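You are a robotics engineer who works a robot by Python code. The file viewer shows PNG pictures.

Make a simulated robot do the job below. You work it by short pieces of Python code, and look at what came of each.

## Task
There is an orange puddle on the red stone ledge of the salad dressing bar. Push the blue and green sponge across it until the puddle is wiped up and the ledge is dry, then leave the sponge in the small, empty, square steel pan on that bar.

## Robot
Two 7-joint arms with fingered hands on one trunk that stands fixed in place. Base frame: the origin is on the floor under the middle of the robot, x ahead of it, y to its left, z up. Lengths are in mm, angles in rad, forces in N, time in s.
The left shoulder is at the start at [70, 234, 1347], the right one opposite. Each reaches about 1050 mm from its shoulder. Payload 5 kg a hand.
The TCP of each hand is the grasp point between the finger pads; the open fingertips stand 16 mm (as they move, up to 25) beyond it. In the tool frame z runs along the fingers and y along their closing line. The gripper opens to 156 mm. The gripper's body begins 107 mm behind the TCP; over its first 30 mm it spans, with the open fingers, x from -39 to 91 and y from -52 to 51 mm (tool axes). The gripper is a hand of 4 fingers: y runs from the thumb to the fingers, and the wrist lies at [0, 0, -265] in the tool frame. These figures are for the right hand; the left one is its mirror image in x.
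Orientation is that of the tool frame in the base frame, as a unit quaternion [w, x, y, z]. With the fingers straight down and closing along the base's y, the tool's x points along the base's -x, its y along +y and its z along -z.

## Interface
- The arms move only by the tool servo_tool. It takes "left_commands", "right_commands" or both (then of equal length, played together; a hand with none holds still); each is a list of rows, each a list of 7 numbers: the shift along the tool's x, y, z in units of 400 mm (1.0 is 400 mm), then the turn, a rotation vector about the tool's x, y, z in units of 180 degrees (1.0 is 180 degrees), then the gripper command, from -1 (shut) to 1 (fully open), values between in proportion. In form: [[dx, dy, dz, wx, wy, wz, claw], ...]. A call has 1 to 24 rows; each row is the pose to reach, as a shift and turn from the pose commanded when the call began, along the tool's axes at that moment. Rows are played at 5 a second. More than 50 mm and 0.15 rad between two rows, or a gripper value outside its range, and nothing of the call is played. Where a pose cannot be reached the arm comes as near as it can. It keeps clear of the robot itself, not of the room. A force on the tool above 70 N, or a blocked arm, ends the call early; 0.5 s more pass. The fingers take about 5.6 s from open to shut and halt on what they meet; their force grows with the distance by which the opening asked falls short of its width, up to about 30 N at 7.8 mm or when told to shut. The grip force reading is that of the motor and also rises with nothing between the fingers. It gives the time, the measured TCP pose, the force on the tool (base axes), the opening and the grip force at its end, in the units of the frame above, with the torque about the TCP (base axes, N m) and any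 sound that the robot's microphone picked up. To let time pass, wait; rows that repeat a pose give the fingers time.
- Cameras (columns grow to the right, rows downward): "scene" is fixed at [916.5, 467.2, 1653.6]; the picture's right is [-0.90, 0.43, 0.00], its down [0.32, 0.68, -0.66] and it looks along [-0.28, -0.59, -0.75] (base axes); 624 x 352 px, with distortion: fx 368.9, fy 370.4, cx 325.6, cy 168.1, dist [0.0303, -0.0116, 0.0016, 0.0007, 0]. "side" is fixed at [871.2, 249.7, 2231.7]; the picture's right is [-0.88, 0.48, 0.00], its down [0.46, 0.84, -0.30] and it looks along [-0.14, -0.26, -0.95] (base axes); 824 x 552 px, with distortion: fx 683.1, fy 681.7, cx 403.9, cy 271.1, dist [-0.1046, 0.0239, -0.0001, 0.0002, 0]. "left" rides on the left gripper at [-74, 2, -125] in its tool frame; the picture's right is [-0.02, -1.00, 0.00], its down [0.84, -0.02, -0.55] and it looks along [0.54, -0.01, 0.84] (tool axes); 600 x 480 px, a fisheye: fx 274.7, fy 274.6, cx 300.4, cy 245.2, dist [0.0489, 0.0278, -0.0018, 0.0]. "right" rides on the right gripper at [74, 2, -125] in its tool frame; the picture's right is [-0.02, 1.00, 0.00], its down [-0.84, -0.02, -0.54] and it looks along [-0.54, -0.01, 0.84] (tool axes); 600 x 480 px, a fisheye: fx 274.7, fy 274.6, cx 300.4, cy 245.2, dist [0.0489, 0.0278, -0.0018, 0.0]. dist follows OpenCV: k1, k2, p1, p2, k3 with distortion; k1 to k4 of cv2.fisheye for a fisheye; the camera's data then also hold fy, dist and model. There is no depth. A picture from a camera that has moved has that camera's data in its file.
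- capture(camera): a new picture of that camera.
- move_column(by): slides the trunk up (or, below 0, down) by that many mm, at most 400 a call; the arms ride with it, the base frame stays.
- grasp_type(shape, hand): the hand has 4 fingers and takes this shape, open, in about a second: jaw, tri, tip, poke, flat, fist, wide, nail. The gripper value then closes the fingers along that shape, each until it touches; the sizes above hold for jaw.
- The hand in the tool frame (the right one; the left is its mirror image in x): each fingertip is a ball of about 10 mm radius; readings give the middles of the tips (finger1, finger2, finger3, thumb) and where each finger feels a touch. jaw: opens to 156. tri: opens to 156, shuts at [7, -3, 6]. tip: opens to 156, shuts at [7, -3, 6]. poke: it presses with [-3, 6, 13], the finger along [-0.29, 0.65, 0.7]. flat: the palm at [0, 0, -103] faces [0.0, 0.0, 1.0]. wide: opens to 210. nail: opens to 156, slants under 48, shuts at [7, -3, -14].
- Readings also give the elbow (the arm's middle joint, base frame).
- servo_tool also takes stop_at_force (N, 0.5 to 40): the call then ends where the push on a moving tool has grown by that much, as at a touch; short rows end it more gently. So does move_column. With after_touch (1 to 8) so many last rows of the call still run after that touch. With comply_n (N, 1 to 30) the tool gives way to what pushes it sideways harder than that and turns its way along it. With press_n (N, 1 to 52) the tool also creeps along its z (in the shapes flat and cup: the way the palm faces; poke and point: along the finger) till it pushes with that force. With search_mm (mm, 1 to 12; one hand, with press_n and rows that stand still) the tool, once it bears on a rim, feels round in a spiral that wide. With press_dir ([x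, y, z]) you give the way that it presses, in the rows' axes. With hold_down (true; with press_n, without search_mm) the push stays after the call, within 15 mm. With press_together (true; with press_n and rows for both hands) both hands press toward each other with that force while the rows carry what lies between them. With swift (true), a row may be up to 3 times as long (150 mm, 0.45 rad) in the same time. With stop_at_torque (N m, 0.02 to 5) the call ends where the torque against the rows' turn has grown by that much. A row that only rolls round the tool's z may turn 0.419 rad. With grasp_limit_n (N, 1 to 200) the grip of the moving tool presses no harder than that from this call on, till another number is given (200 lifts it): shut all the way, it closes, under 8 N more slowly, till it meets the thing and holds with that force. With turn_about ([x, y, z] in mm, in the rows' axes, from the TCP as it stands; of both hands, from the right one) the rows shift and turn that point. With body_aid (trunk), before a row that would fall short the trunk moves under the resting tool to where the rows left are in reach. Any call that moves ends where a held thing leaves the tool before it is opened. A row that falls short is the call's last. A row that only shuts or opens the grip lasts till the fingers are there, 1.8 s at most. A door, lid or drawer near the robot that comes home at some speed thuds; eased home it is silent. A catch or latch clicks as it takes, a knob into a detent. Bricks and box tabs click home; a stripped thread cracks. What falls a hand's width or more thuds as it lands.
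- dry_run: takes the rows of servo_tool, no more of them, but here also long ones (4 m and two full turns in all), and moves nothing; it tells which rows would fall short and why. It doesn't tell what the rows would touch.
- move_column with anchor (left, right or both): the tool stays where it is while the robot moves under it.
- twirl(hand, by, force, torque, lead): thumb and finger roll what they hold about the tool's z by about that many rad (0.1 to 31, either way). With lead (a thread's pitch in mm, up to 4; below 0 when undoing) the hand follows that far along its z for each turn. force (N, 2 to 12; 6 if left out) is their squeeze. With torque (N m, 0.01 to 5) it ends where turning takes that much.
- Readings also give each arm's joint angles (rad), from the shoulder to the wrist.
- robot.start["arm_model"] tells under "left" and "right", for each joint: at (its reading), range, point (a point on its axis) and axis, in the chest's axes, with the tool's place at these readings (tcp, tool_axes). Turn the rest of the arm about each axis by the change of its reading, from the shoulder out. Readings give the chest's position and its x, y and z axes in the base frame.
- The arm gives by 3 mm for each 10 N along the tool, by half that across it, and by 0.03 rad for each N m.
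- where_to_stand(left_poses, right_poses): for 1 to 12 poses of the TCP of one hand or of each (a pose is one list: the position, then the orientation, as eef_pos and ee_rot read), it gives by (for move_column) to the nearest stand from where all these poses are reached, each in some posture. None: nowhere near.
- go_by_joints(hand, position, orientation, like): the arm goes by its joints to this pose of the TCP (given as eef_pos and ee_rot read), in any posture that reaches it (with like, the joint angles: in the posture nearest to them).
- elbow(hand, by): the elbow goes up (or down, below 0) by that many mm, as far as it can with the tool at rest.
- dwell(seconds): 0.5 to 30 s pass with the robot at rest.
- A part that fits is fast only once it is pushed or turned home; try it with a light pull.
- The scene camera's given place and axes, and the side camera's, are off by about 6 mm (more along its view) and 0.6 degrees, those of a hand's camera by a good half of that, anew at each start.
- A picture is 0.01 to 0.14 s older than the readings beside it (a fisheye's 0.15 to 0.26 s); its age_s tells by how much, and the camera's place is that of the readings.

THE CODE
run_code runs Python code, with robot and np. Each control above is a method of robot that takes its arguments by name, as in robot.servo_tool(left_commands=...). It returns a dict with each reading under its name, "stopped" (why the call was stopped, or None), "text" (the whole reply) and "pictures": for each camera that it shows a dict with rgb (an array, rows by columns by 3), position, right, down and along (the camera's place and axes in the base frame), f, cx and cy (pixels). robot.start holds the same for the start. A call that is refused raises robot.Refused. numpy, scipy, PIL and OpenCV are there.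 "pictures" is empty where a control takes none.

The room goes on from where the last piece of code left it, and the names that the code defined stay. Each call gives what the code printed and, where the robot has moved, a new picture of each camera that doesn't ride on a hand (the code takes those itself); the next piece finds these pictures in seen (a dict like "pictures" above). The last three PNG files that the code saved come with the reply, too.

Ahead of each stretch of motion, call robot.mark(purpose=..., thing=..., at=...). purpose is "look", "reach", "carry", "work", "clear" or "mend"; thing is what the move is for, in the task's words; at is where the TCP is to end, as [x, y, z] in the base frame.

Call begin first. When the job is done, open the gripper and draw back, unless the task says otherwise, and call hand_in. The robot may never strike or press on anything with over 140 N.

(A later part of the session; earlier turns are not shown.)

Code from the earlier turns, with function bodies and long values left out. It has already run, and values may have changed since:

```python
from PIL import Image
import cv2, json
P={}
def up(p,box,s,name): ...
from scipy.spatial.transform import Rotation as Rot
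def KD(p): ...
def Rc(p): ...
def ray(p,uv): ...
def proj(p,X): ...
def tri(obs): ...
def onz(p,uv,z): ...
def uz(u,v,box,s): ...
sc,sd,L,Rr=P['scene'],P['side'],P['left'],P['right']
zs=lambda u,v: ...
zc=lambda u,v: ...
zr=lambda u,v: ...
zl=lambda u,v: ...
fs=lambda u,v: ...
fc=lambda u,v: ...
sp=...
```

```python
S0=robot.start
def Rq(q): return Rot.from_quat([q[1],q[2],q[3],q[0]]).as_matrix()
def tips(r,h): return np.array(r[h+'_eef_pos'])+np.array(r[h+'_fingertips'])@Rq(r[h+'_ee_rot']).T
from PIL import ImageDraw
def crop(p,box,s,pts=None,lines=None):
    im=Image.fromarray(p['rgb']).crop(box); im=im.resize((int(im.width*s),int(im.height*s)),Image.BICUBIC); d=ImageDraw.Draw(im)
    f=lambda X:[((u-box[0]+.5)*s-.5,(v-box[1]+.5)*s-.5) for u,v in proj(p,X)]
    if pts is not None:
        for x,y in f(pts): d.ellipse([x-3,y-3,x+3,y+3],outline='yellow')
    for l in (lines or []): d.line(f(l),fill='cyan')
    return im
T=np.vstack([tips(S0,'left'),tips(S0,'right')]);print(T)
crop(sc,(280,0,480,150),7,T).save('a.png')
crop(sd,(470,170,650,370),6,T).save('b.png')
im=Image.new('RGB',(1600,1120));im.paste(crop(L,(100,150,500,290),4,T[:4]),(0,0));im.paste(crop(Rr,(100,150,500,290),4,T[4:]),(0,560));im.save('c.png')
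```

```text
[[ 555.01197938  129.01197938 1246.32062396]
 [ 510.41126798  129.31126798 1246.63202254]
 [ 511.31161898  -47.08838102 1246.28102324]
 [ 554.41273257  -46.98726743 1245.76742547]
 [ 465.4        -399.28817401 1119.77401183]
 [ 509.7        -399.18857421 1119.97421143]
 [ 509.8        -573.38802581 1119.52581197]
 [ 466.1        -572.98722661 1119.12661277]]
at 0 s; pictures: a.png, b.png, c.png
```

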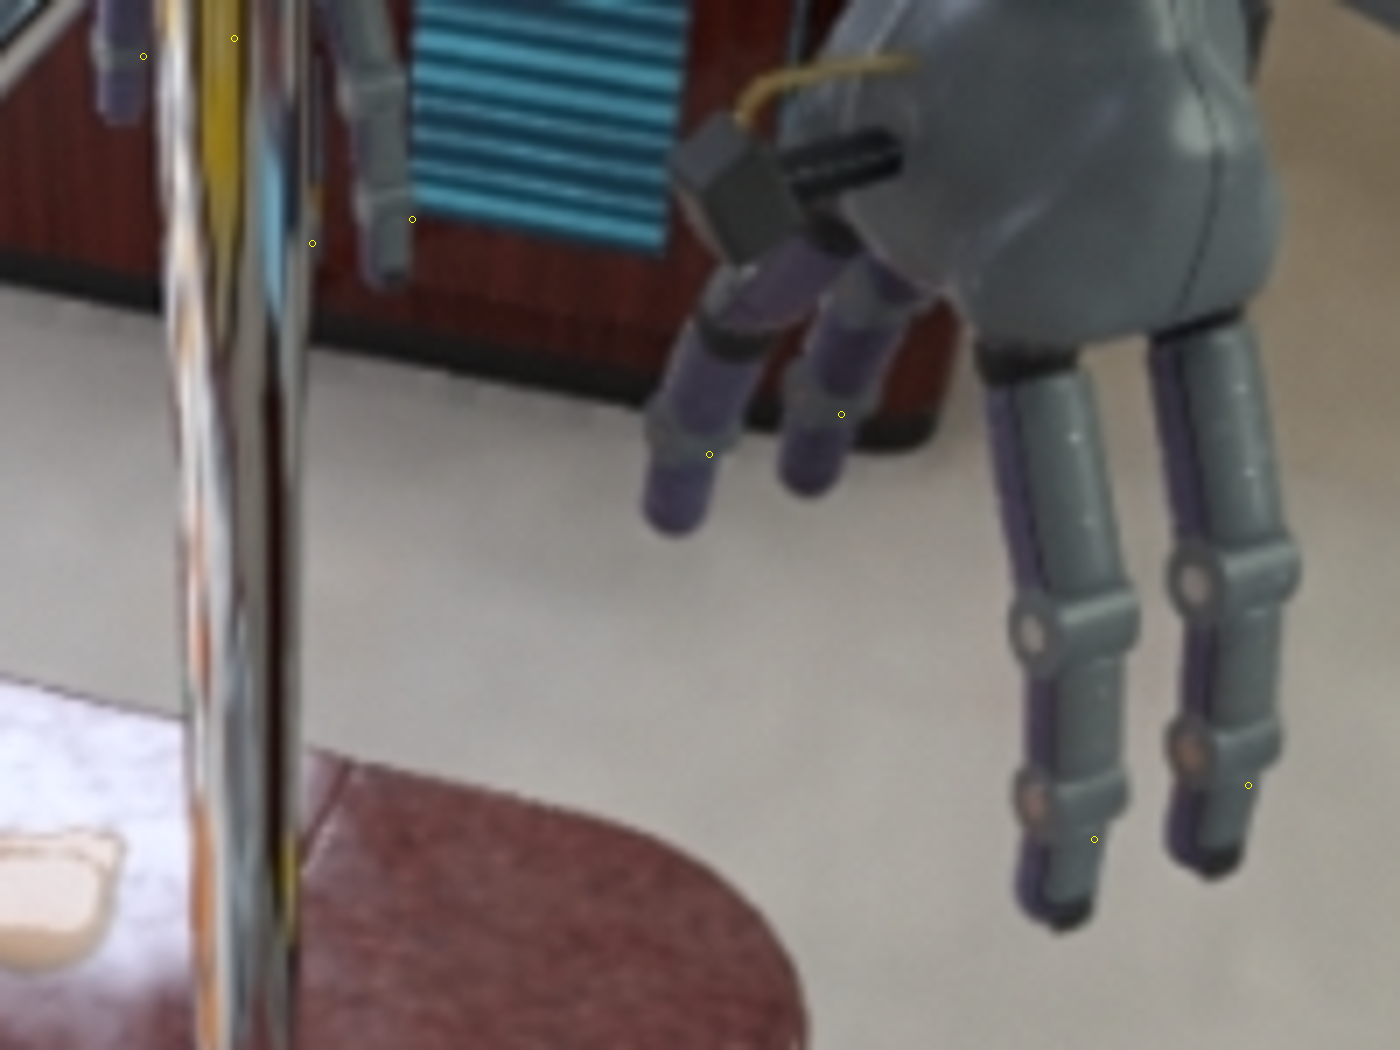

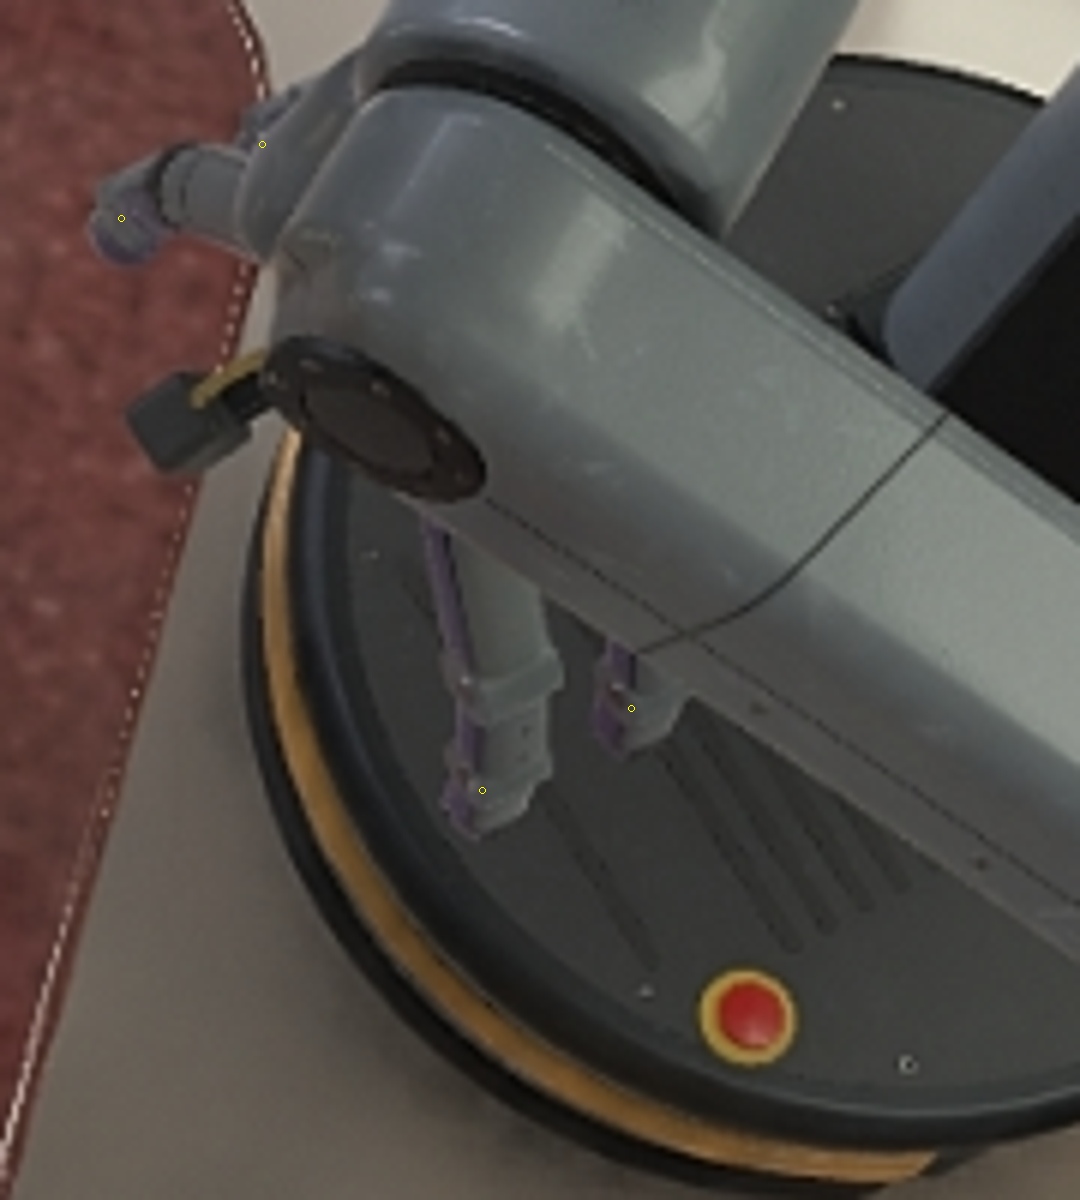

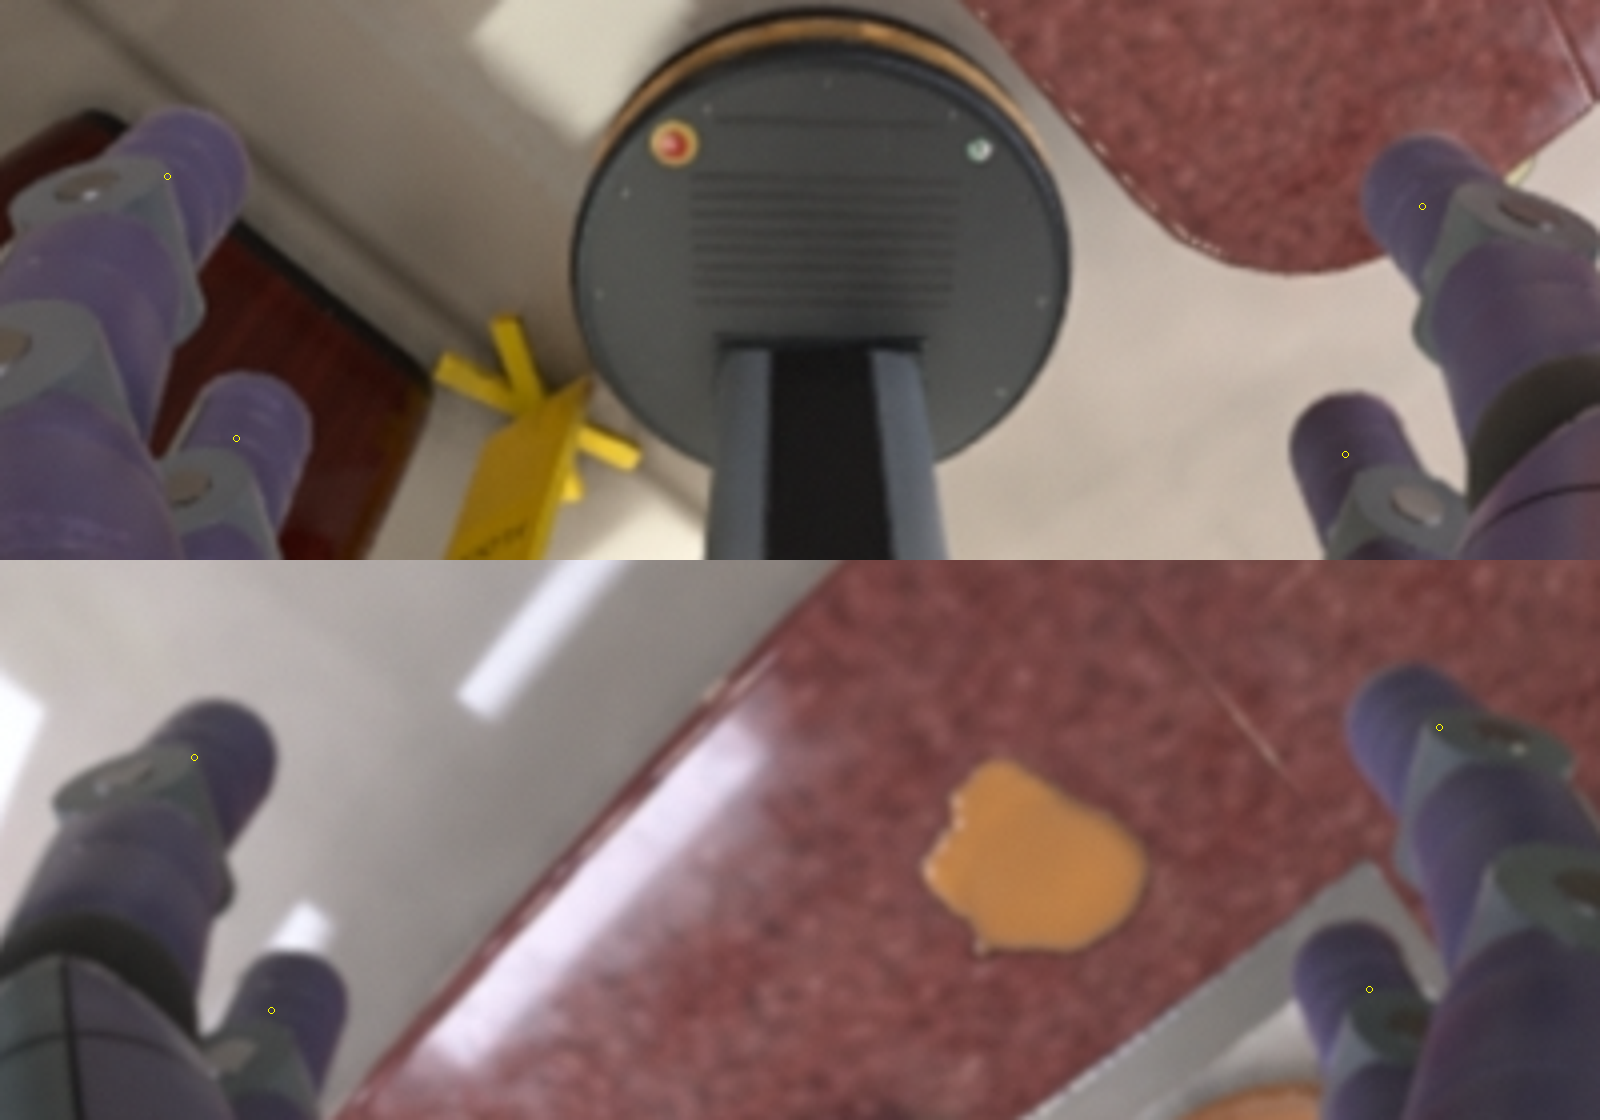

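```python
from scipy.optimize import least_squares
za=lambda u,v:uz(u,v,(280,0),7); zb=lambda u,v:uz(u,v,(470,170),6); zh=lambda u,v:uz(u,v,(100,150),4); zt=lambda u,v:uz(u,v,(340,0),7)
known=[('scene',T[0],za(1057,888),1),('scene',T[1],za(1206,838),1),('scene',T[2],za(810,464),1),('scene',T[3],za(676,503),1),('scene',T[4],za(385,268),1),('scene',T[6],za(120,104),1),
('side',T[0],zb(478,805),1.5),('side',T[1],zb(625,722),1.5),('side',T[3],zb(128,232),1.5),('side',T[6],zt(185,62),1),
('left',T[0],zh(186,168),3),('left',T[1],zh(250,430),3),('left',T[3],zh(1423,196),3),('left',T[2],zh(1347,448),3),
('right',T[7],zh(215,198),3),('right',T[6],zh(290,447),3),('right',T[4],zh(1412,167),3),('right',T[5],zh(1352,420),3)]
ties={'spike':[('side',zs(815,345)),('scene',zc(728,298)),('right',zr(510,405))],
'rimc':[('scene',zc(1003,553)),('right',zr(1097,268)),('left',zl(521,498))],
'seam':[('scene',zc(1203,148)),('right',fs(695,236)),('left',zl(835,1052))],
'post1':[('scene',zc(1090,780)),('side',fs(822,543)),('left',zl(195,395))],
'post2':[('scene',fc(625,820)),('side',fs(710,911))],
'ladletip':[('side',zs(843,560)),('scene',zc(692,247))],
'ladlebend':[('side',zs(778,610)),('scene',zc(630,265)),('left',zl(1028,85))],
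'estop':[('side',zb(748,1018)),('scene',fc(1148,742)),('left',zh(675,144)),('right',fs(964,67))],
'led':[('scene',fc(1025,574)),('left',zh(980,150)),('right',fs(791,39))],
'panc':[('side',fs(923,747)),('scene',fc(880,615)),('left',fs(481,67))]}
nm={id(sd):'side',id(sc):'scene',id(Rr):'right'}
for i,s in enumerate(sp): ties[f'sp{i}']=[(nm[id(p)],uv) for p,uv in s]
cams=['scene','side','left','right']
def adj(p,x):
    q=dict(p);R=Rc(p)@Rot.from_rotvec(x[3:]).as_matrix();q['position']=p['position']+Rc(p)@x[:3];q['right'],q['down'],q['along']=R.T;return q
X0=np.array([tri([(P[c],uv) for c,uv in o])[0] for o in ties.values()])
def res(x):
    C={c:adj(P[c],x[6*i:6*i+6]) for i,c in enumerate(cams)};X=x[24:].reshape(-1,3);r=[]
    for i,c in enumerate(cams):
        k=1 if i<2 else .55
        r+=list(x[6*i:6*i+3]/(k*np.array([5,5,8])))+list(x[6*i+3:6*i+6]/(k*.009))
    for c,Xk,uv,s in known: r+=list((proj(C[c],Xk)[0]-uv)/s)
    for Xi,o in zip(X,ties.values()):
        for c,uv in o: r+=list((proj(C[c],Xi)[0]-uv)/.7)
    return np.array(r)
sol=least_squares(res,np.r_[np.zeros(24),X0.ravel()],x_scale='jac');x=sol.x
print(sol.cost,len(sol.fun));print(x[:24].reshape(4,6).round(4))
CAL={c:x[6*i:6*i+6] for i,c in enumerate(cams)}
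C={c:adj(P[c],CAL[c]) for c in cams}
for k,o in ties.items(): print(k,tri([(C[c],uv) for c,uv in o]))
def ortho(p,z,xr,yr,s):
    xs=np.arange(xr[1],xr[0],-1/s);ys=np.arange(yr[1],yr[0],-1/s);YY,XX=np.meshgrid(ys,xs)
    uv=proj(p,np.stack([XX.ravel(),YY.ravel(),np.full(XX.size,z)],1)).reshape(*XX.shape,2).astype(np.float32)
    im=Image.fromarray(cv2.remap(p['rgb'],uv[...,0],uv[...,1],cv2.INTER_CUBIC));d=ImageDraw.Draw(im)
    st=100 if s<1.5 else 50
    for X in range(int(np.ceil(xr[0]/st)*st),xr[1],st):
        for Y in range(int(np.ceil(yr[0]/st)*st),yr[1],st):
            u,v=(yr[1]-Y)*s,(xr[1]-X)*s;d.line([u-3,v,u+3,v],fill='yellow');d.line([u,v-3,u,v+3],fill='yellow');d.text((u+3,v+1),f'{X},{Y}',fill='yellow')
    return im
ortho(C['side'],835,(250,1150),(-800,400),1.1).save('a.png')
ortho(C['scene'],835,(250,1150),(-800,400),1.1).save('b.png')
ortho(C['right'],835,(250,1150),(-800,400),1.1).save('c.png')
```

```text
12.45043328421414 142
[[ 1.6416e+00 -4.4129e+00 -3.9600e+00  9.7000e-03  1.0100e-02 -3.0000e-03]
 [-8.6900e-02 -2.4382e+00 -7.2258e+00  0.0000e+00 -1.6000e-03 -3.7000e-03]
 [-1.8342e+00  9.4140e-01 -1.2444e+00 -3.4000e-03  3.2000e-03  4.2000e-03]
 [-3.5220e-01  1.2007e+00 -5.2711e+00 -1.3000e-03  5.0000e-04  2.2000e-03]]
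spike (array([ 682.4, -414.1,  850. ]), [1.1, 1.0, 0.3])
rimc (array([ 637.2, -235.4,  851.6]), [0.7, 0.2, 0.6])
seam (array([ 462.6, -420.4,  846.8]), [1.2, 1.7, 0.9])
post1 (array([ 653. , -121.8,  853.8]), [0.9, 0.6, 0.6])
post2 (array([934.4, 159.9, 854.5]), [0.9, 0.9])
ladletip (array([ 727.4, -277.6, 1002.3]), [0.2, 0.2])
ladlebend (array([ 751.2, -269.1, 1010.9]), [0.3, 0.7, 0.8])
estop (array([181.6, 166.8, 254.3]), [0.5, 0.4, 1.4, 1.2])
led (array([ 182.6, -165.6,  255.4]), [0.9, 1.4, 1.0])
panc (array([681.7, 127.9, 949.6]), [0.1, 0.1, 0.1])
sp0 (array([ 822.7, -533.1,  881. ]), [0.9, 0.9, 1.7])
sp1 (array([ 787.9, -448.5,  878.7]), [1.0, 1.4, 0.8])
sp2 (array([ 846. , -424.8,  881.4]), [0.3, 1.7, 1.4])
sp3 (array([ 881.5, -509.1,  881.8]), [0.7, 1.2, 0.6])
at 0 s; pictures: a.png, b.png, c.png
```

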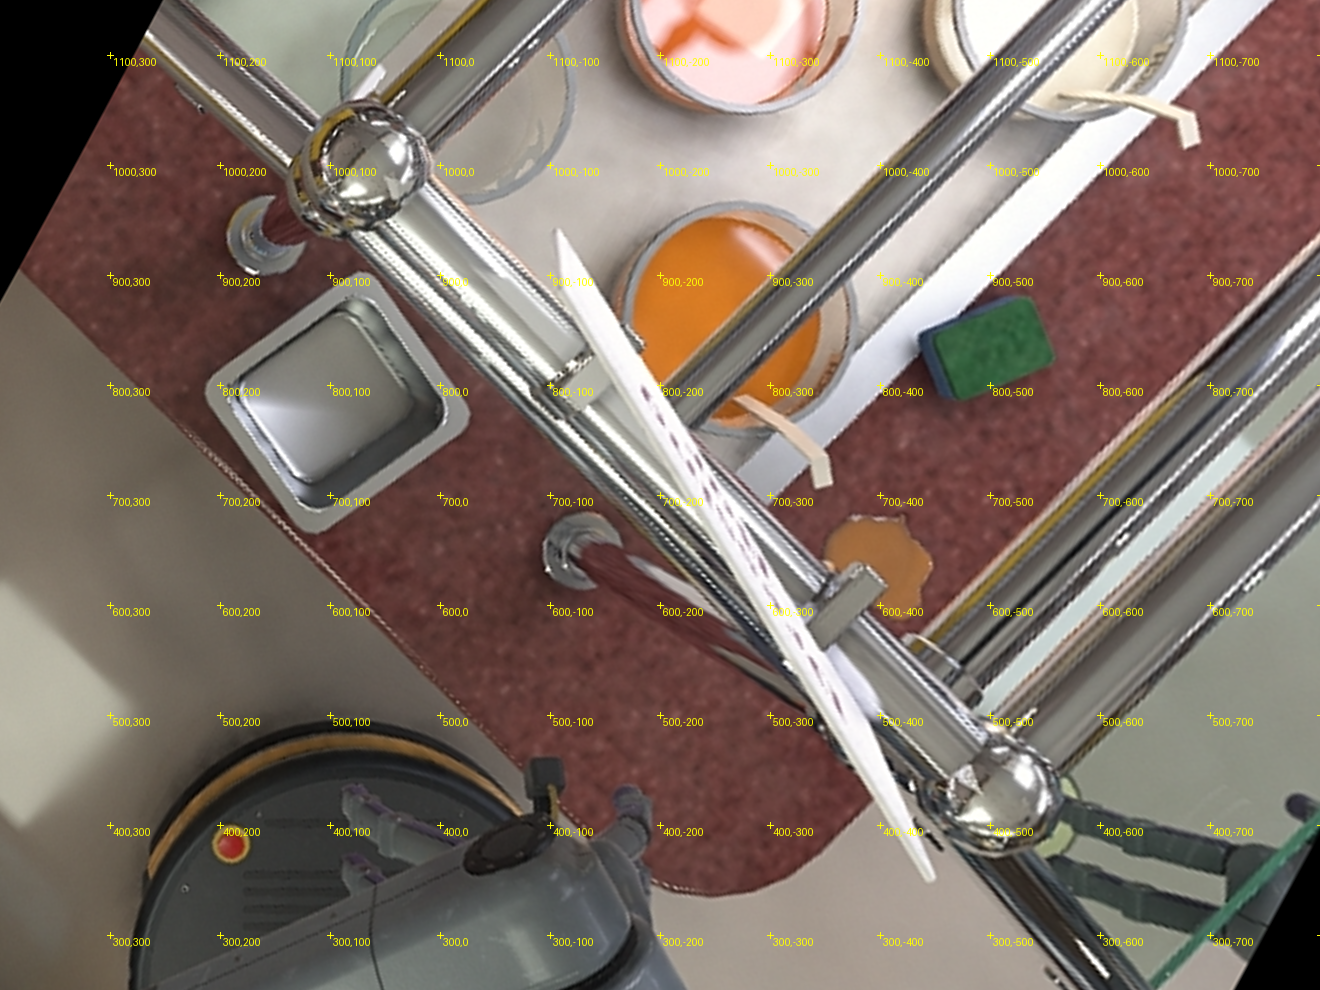

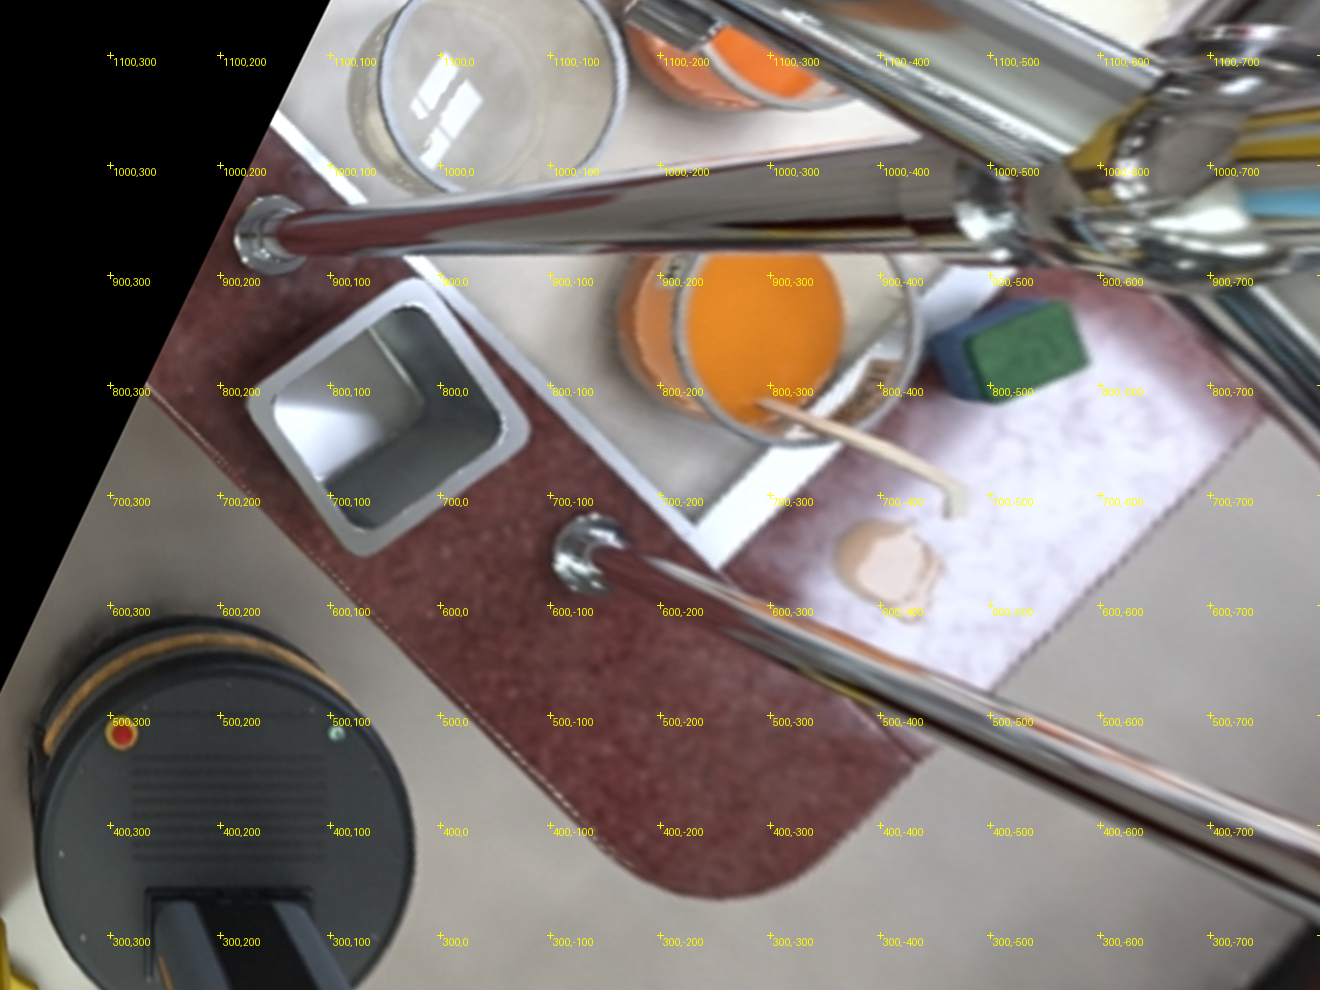

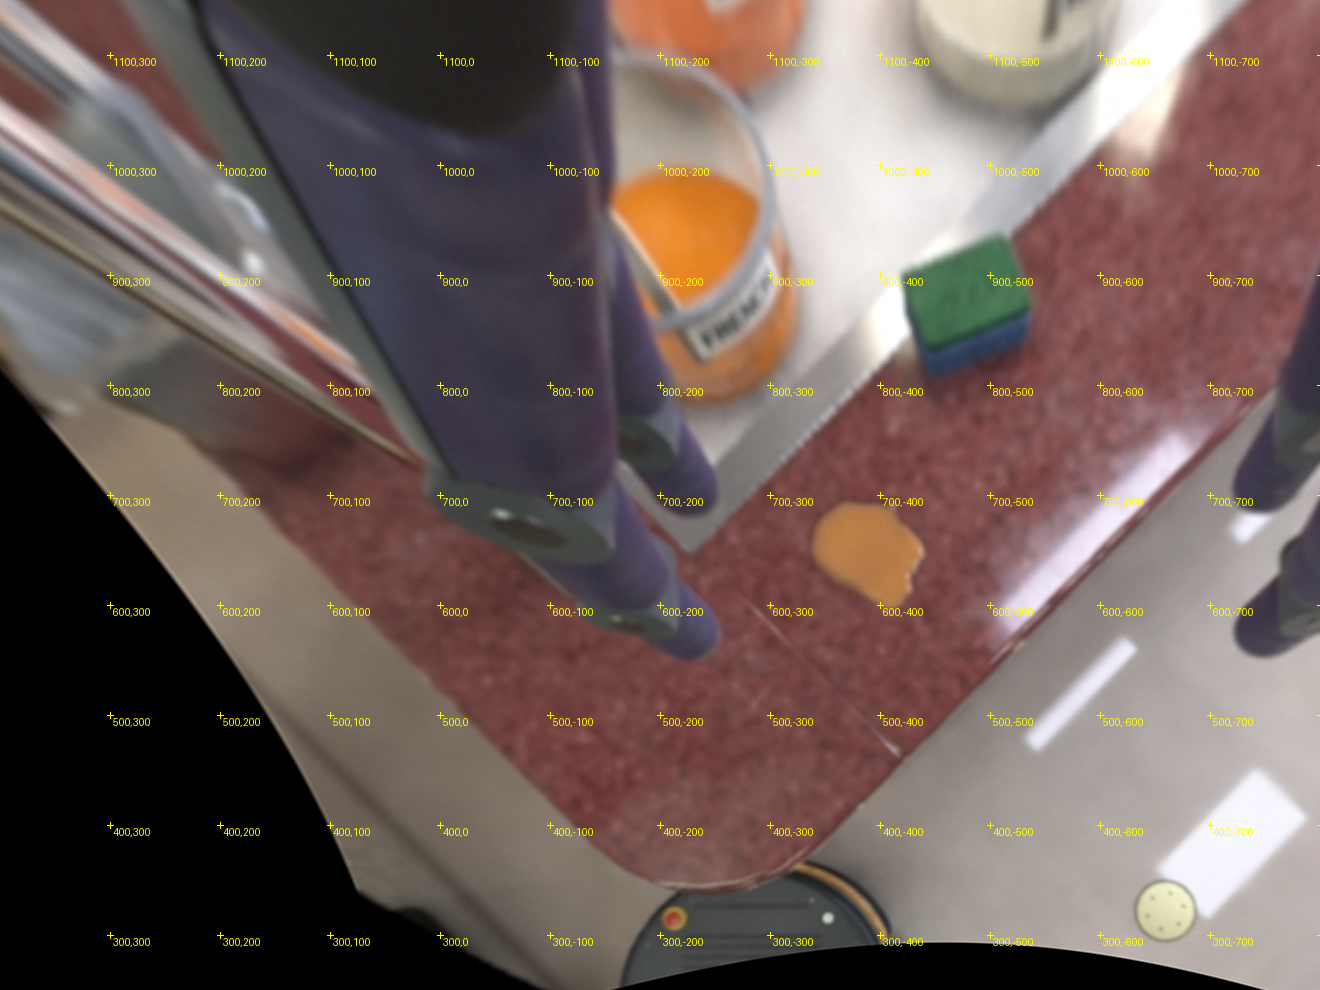

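```python
ea=np.array([1,-1,0])/2**.5; eb=np.array([1,1,0])/2**.5
def ab(X): X=np.array(X,float); return np.stack([X@ea,X@eb,X[...,2]],-1).round(1)
def xyz(a,b,z): return a*ea+b*eb+np.array([0,0,z])
def onp(p,uv,n,c):
    o,d=ray(p,uv); return o+d*(c-o@n)/(d@n)
def onpost(p,uv,xy):
    o,d=ray(p,uv); t=((np.array(xy)-o[:2])@d[:2])/(d[:2]@d[:2]); return o+t*d
sc,sd,L,Rr=[C[c] for c in cams]
p1=(653,-122);p2=(934.4,160)
print('ball1',ab(onpost(sd,zt(540,668),p1)))
print('ball2',ab(tri([(sd,fs(612,863)),(sc,fc(290,-5))])[0]))
print('joint2',ab(onpost(sc,fc(410,275),p2)))
for uv in [(360,340),(270,520),(170,700),(80,870)]: print('arm2',ab(onp(sc,fc(*uv),ea,548)))
for uv in [(470,215),(560,115),(670,10)]: print('cross',ab(onp(sc,fc(*uv),ea,548)))
for uv in [(880,90),(780,330),(680,570)]: print('arm1',ab(onp(sd,zt(*uv),ea,548)))
for z in range(1200,1500,25): print(z,'arm1 end',ab(onz(sd,zt(880,90),z)),'glass edge',ab(onz(sd,zt(770,152),z)),ab(onz(sd,zt(130,5),z)))
print('lower rail',ab(onp(sd,fs(740,252),eb,375.5)),ab(onp(sd,fs(10,72),eb,375.5)))
print('upper rail',ab(onp(sd,fs(740,172),eb,375.5)),ab(onp(sd,fs(100,12),eb,375.5)))
print('mid rail',ab(onp(sd,fs(660,522),eb,574.7)),ab(onp(sd,fs(10,340),eb,574.7)))
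for z in range(1200,1500,50): print(z,'glass2 edge',ab(onz(sd,fs(540,1075),z)),ab(onz(sd,fs(10,893),z)),'upper', ab(onz(sd,fs(540,900),z)),ab(onz(sd,fs(10,727),z)))
print(robot.start['text'][:200])
```

```text
ball1 [ 547.   375.2 1545.8]
ball2 [ 547.7  773.6 1538.9]
joint2 [ 546.   772.1 1436.1]
arm2 [ 548.   802.2 1429.2]
arm2 [ 548.   864.3 1401.6]
arm2 [ 548.   921.  1380.4]
arm2 [ 548.   967.5 1361.4]
cross [ 548.   730.6 1434.3]
cross [ 548.   657.3 1438.4]
cross [ 548.   542.8 1436.6]
arm1 [ 548.    74.5 1329.4]
arm1 [ 548.   173.4 1369.4]
arm1 [ 548.   260.2 1404.6]
1200 arm1 end [ 563.4  -27.7 1200. ] glass edge [ 5.86e+02 -1.00e-01  1.20e+03] [ 760.8    1.6 1200. ]
1225 arm1 end [ 560.4   -8.  1225. ] glass edge [ 582.5   18.9 1225. ] [ 753.1   20.6 1225. ]
1250 arm1 end [ 557.5   11.8 1250. ] glass edge [ 578.9   38.  1250. ] [ 745.4   39.7 1250. ]
1275 arm1 end [ 554.5   31.5 1275. ] glass edge [ 575.4   57.1 1275. ] [ 737.7   58.7 1275. ]
1300 arm1 end [ 551.5   51.2 1300. ] glass edge [ 571.9   76.1 1300. ] [ 729.9   77.7 1300. ]
1325 arm1 end [ 548.5   71.  1325. ] glass edge [ 568.4   95.2 1325. ] [ 722.2   96.7 1325. ]
1350 arm1 end [ 545.5   90.7 1350. ] glass edge [ 564.9  114.2 1350. ] [ 714.5  115.8 1350. ]
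1375 arm1 end [ 542.6  110.4 1375. ] glass edge [ 561.3  133.3 1375. ] [ 706.7  134.8 1375. ]
1400 arm1 end [ 539.6  130.1 1400. ] glass edge [ 557.8  152.4 1400. ] [ 699.   153.8 1400. ]
1425 arm1 end [ 536.6  149.9 1425. ] glass edge [ 554.3  171.4 1425. ] [ 691.3  172.8 1425. ]
1450 arm1 end [ 533.6  169.6 1450. ] glass edge [ 550.8  190.5 1450. ] [ 683.6  191.9 1450. ]
1475 arm1 end [ 530.7  189.3 1475. ] glass edge [ 547.2  209.6 1475. ] [ 675.8  210.9 1475. ]
lower rail [ 609.3  375.5 1442.8] [1163.5  375.5 1442.7]
upper rail [ 604.4  375.5 1540.6] [1029.3  375.5 1549.8]
mid rail [ 596.1  574.7 1466.3] [1044.9  574.7 1462.4]
1200 glass2 edge [ 603.4  925.3 1200. ] [1039.6  926.5 1200. ] upper [ 644.  807. 1200.] [1095.3  808.5 1200. ]
1250 glass2 edge [ 595.5  918.9 1250. ] [1010.8  920.  1250. ] upper [ 634.2  806.3 1250. ] [1063.8  807.8 1250. ]
1300 glass2 edge [ 587.6  912.5 1300. ] [ 981.9  913.6 1300. ] upper [ 624.3  805.6 1300. ] [1032.2  807.  1300. ]
1350 glass2 edge [ 579.7  906.1 1350. ] [ 953.   907.1 1350. ] upper [ 614.5  804.9 1350. ] [1000.7  806.2 1350. ]
1400 glass2 edge [ 571.9  899.7 1400. ] [ 924.2  900.7 1400. ] upper [ 604.7  804.2 1400. ] [ 969.1  805.4 1400. ]
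1450 glass2 edge [ 564.   893.4 1450. ] [ 895.3  894.2 1450. ] upper [ 594.8  803.5 1450. ] [ 937.6  804.7 1450. ]
t: 0.0
left_eef_pos: [532.7, 41.0, 1252.2]
left_ee_rot: [0.001, 0.0, 1.0, 0.001]
left_force: [-0.5, 0.2, -0.5]
left_ft_torque: [-0.02, -0.02, 0.01]
left_opening: 155.9
left_finger_force: 0.2
left_shap
at 0 s; pictures: none, as the robot has not moved
```

```python
AM=S0['arm_model']
def fk(h,q,cz):
    m=AM[h];R=np.eye(3);t=np.zeros(3);pts=[];axs=[]
    for i in range(7):
        p=np.array(m['point'][i]);a=np.array(m['axis'][i]);a=a/np.linalg.norm(a)
        pts.append(R@p+t);axs.append(R@a)
        Ri=Rot.from_rotvec(a*(q[i]-m['at'][i])).as_matrix()
        t=R@(p-Ri@p)+t;R=R@Ri
    o=np.array([0,0,cz])
    return R@np.array(m['tcp'])+t+o,R@np.array(m['tool_axes']).T,np.array(pts)+o,np.array(axs)
def skel(h,q,cz):
    p,R,pts,ax=fk(h,q,cz)
    w5=pts[4]+ax[4]*((pts[5]-pts[4])@ax[4]); e5=pts[4]+ax[4]*((pts[3]-pts[4])@ax[4]); e3=pts[2]+ax[2]*((pts[3]-pts[2])@ax[2])
    return np.array([pts[1],e3,pts[3],e5,w5,pts[5],p])
kl=skel('left',S0['left_joint angles'],1346.3);kr=skel('right',S0['right_joint angles'],1346.3);print(kl.round(),kr.round())
crop(sd,(470,100,824,460),3.5,kl,[kl]).save('a.png')
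ortho(sd,950,(650,950),(-50,250),3).save('b.png')
im=Image.new('RGB',(1500,1500))
im.paste(ortho(sd,930,(700,1000),(-400,-100),2.5),(0,0));im.paste(ortho(sc,930,(700,1000),(-400,-100),2.5),(750,0))
im.paste(ortho(sd,881,(760,910),(-555,-405),5),(0,750));im.paste(ortho(sc,950,(650,950),(-50,250),2.5),(750,750));im.save('c.png')
def Rtool(xdeg,lean,roll=0):
    x=np.array([np.cos(np.radians(xdeg)),np.sin(np.radians(xdeg)),0]);z=np.array([0,0,-1.]);R=np.stack([x,np.cross(z,x),z],1)
    return R@Rot.from_rotvec([np.radians(roll),0,0]).as_matrix()@Rot.from_rotvec([0,np.radians(lean),0]).as_matrix()
def quat(R): q=Rot.from_matrix(R).as_quat();return [q[3],q[0],q[1],q[2]]
for lean in (8,10,12,14,16,18,20):
    r=robot.where_to_stand(right_poses=[[834,-479,876]+quat(Rtool(-67.6,lean))]);print(lean,r['text'])
```

```text
[[  70.  234. 1346.]
 [ 345.  443. 1408.]
 [ 363.  417. 1416.]
 [ 391.  434. 1422.]
 [ 592.   74. 1515.]
 [ 533.   41. 1515.]
 [ 533.   41. 1251.]] [[  70. -233. 1346.]
 [  42. -582. 1382.]
 [  75. -584. 1383.]
 [  80. -617. 1387.]
 [ 498. -554. 1389.]
 [ 487. -486. 1389.]
 [ 487. -486. 1125.]]
8 by: None
10 by: None
12 by: None
14 by: None
16 by: None
18 by: None
20 by: -200.0
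at 0 s; pictures: scene, side, a.png, b.png, c.png
```

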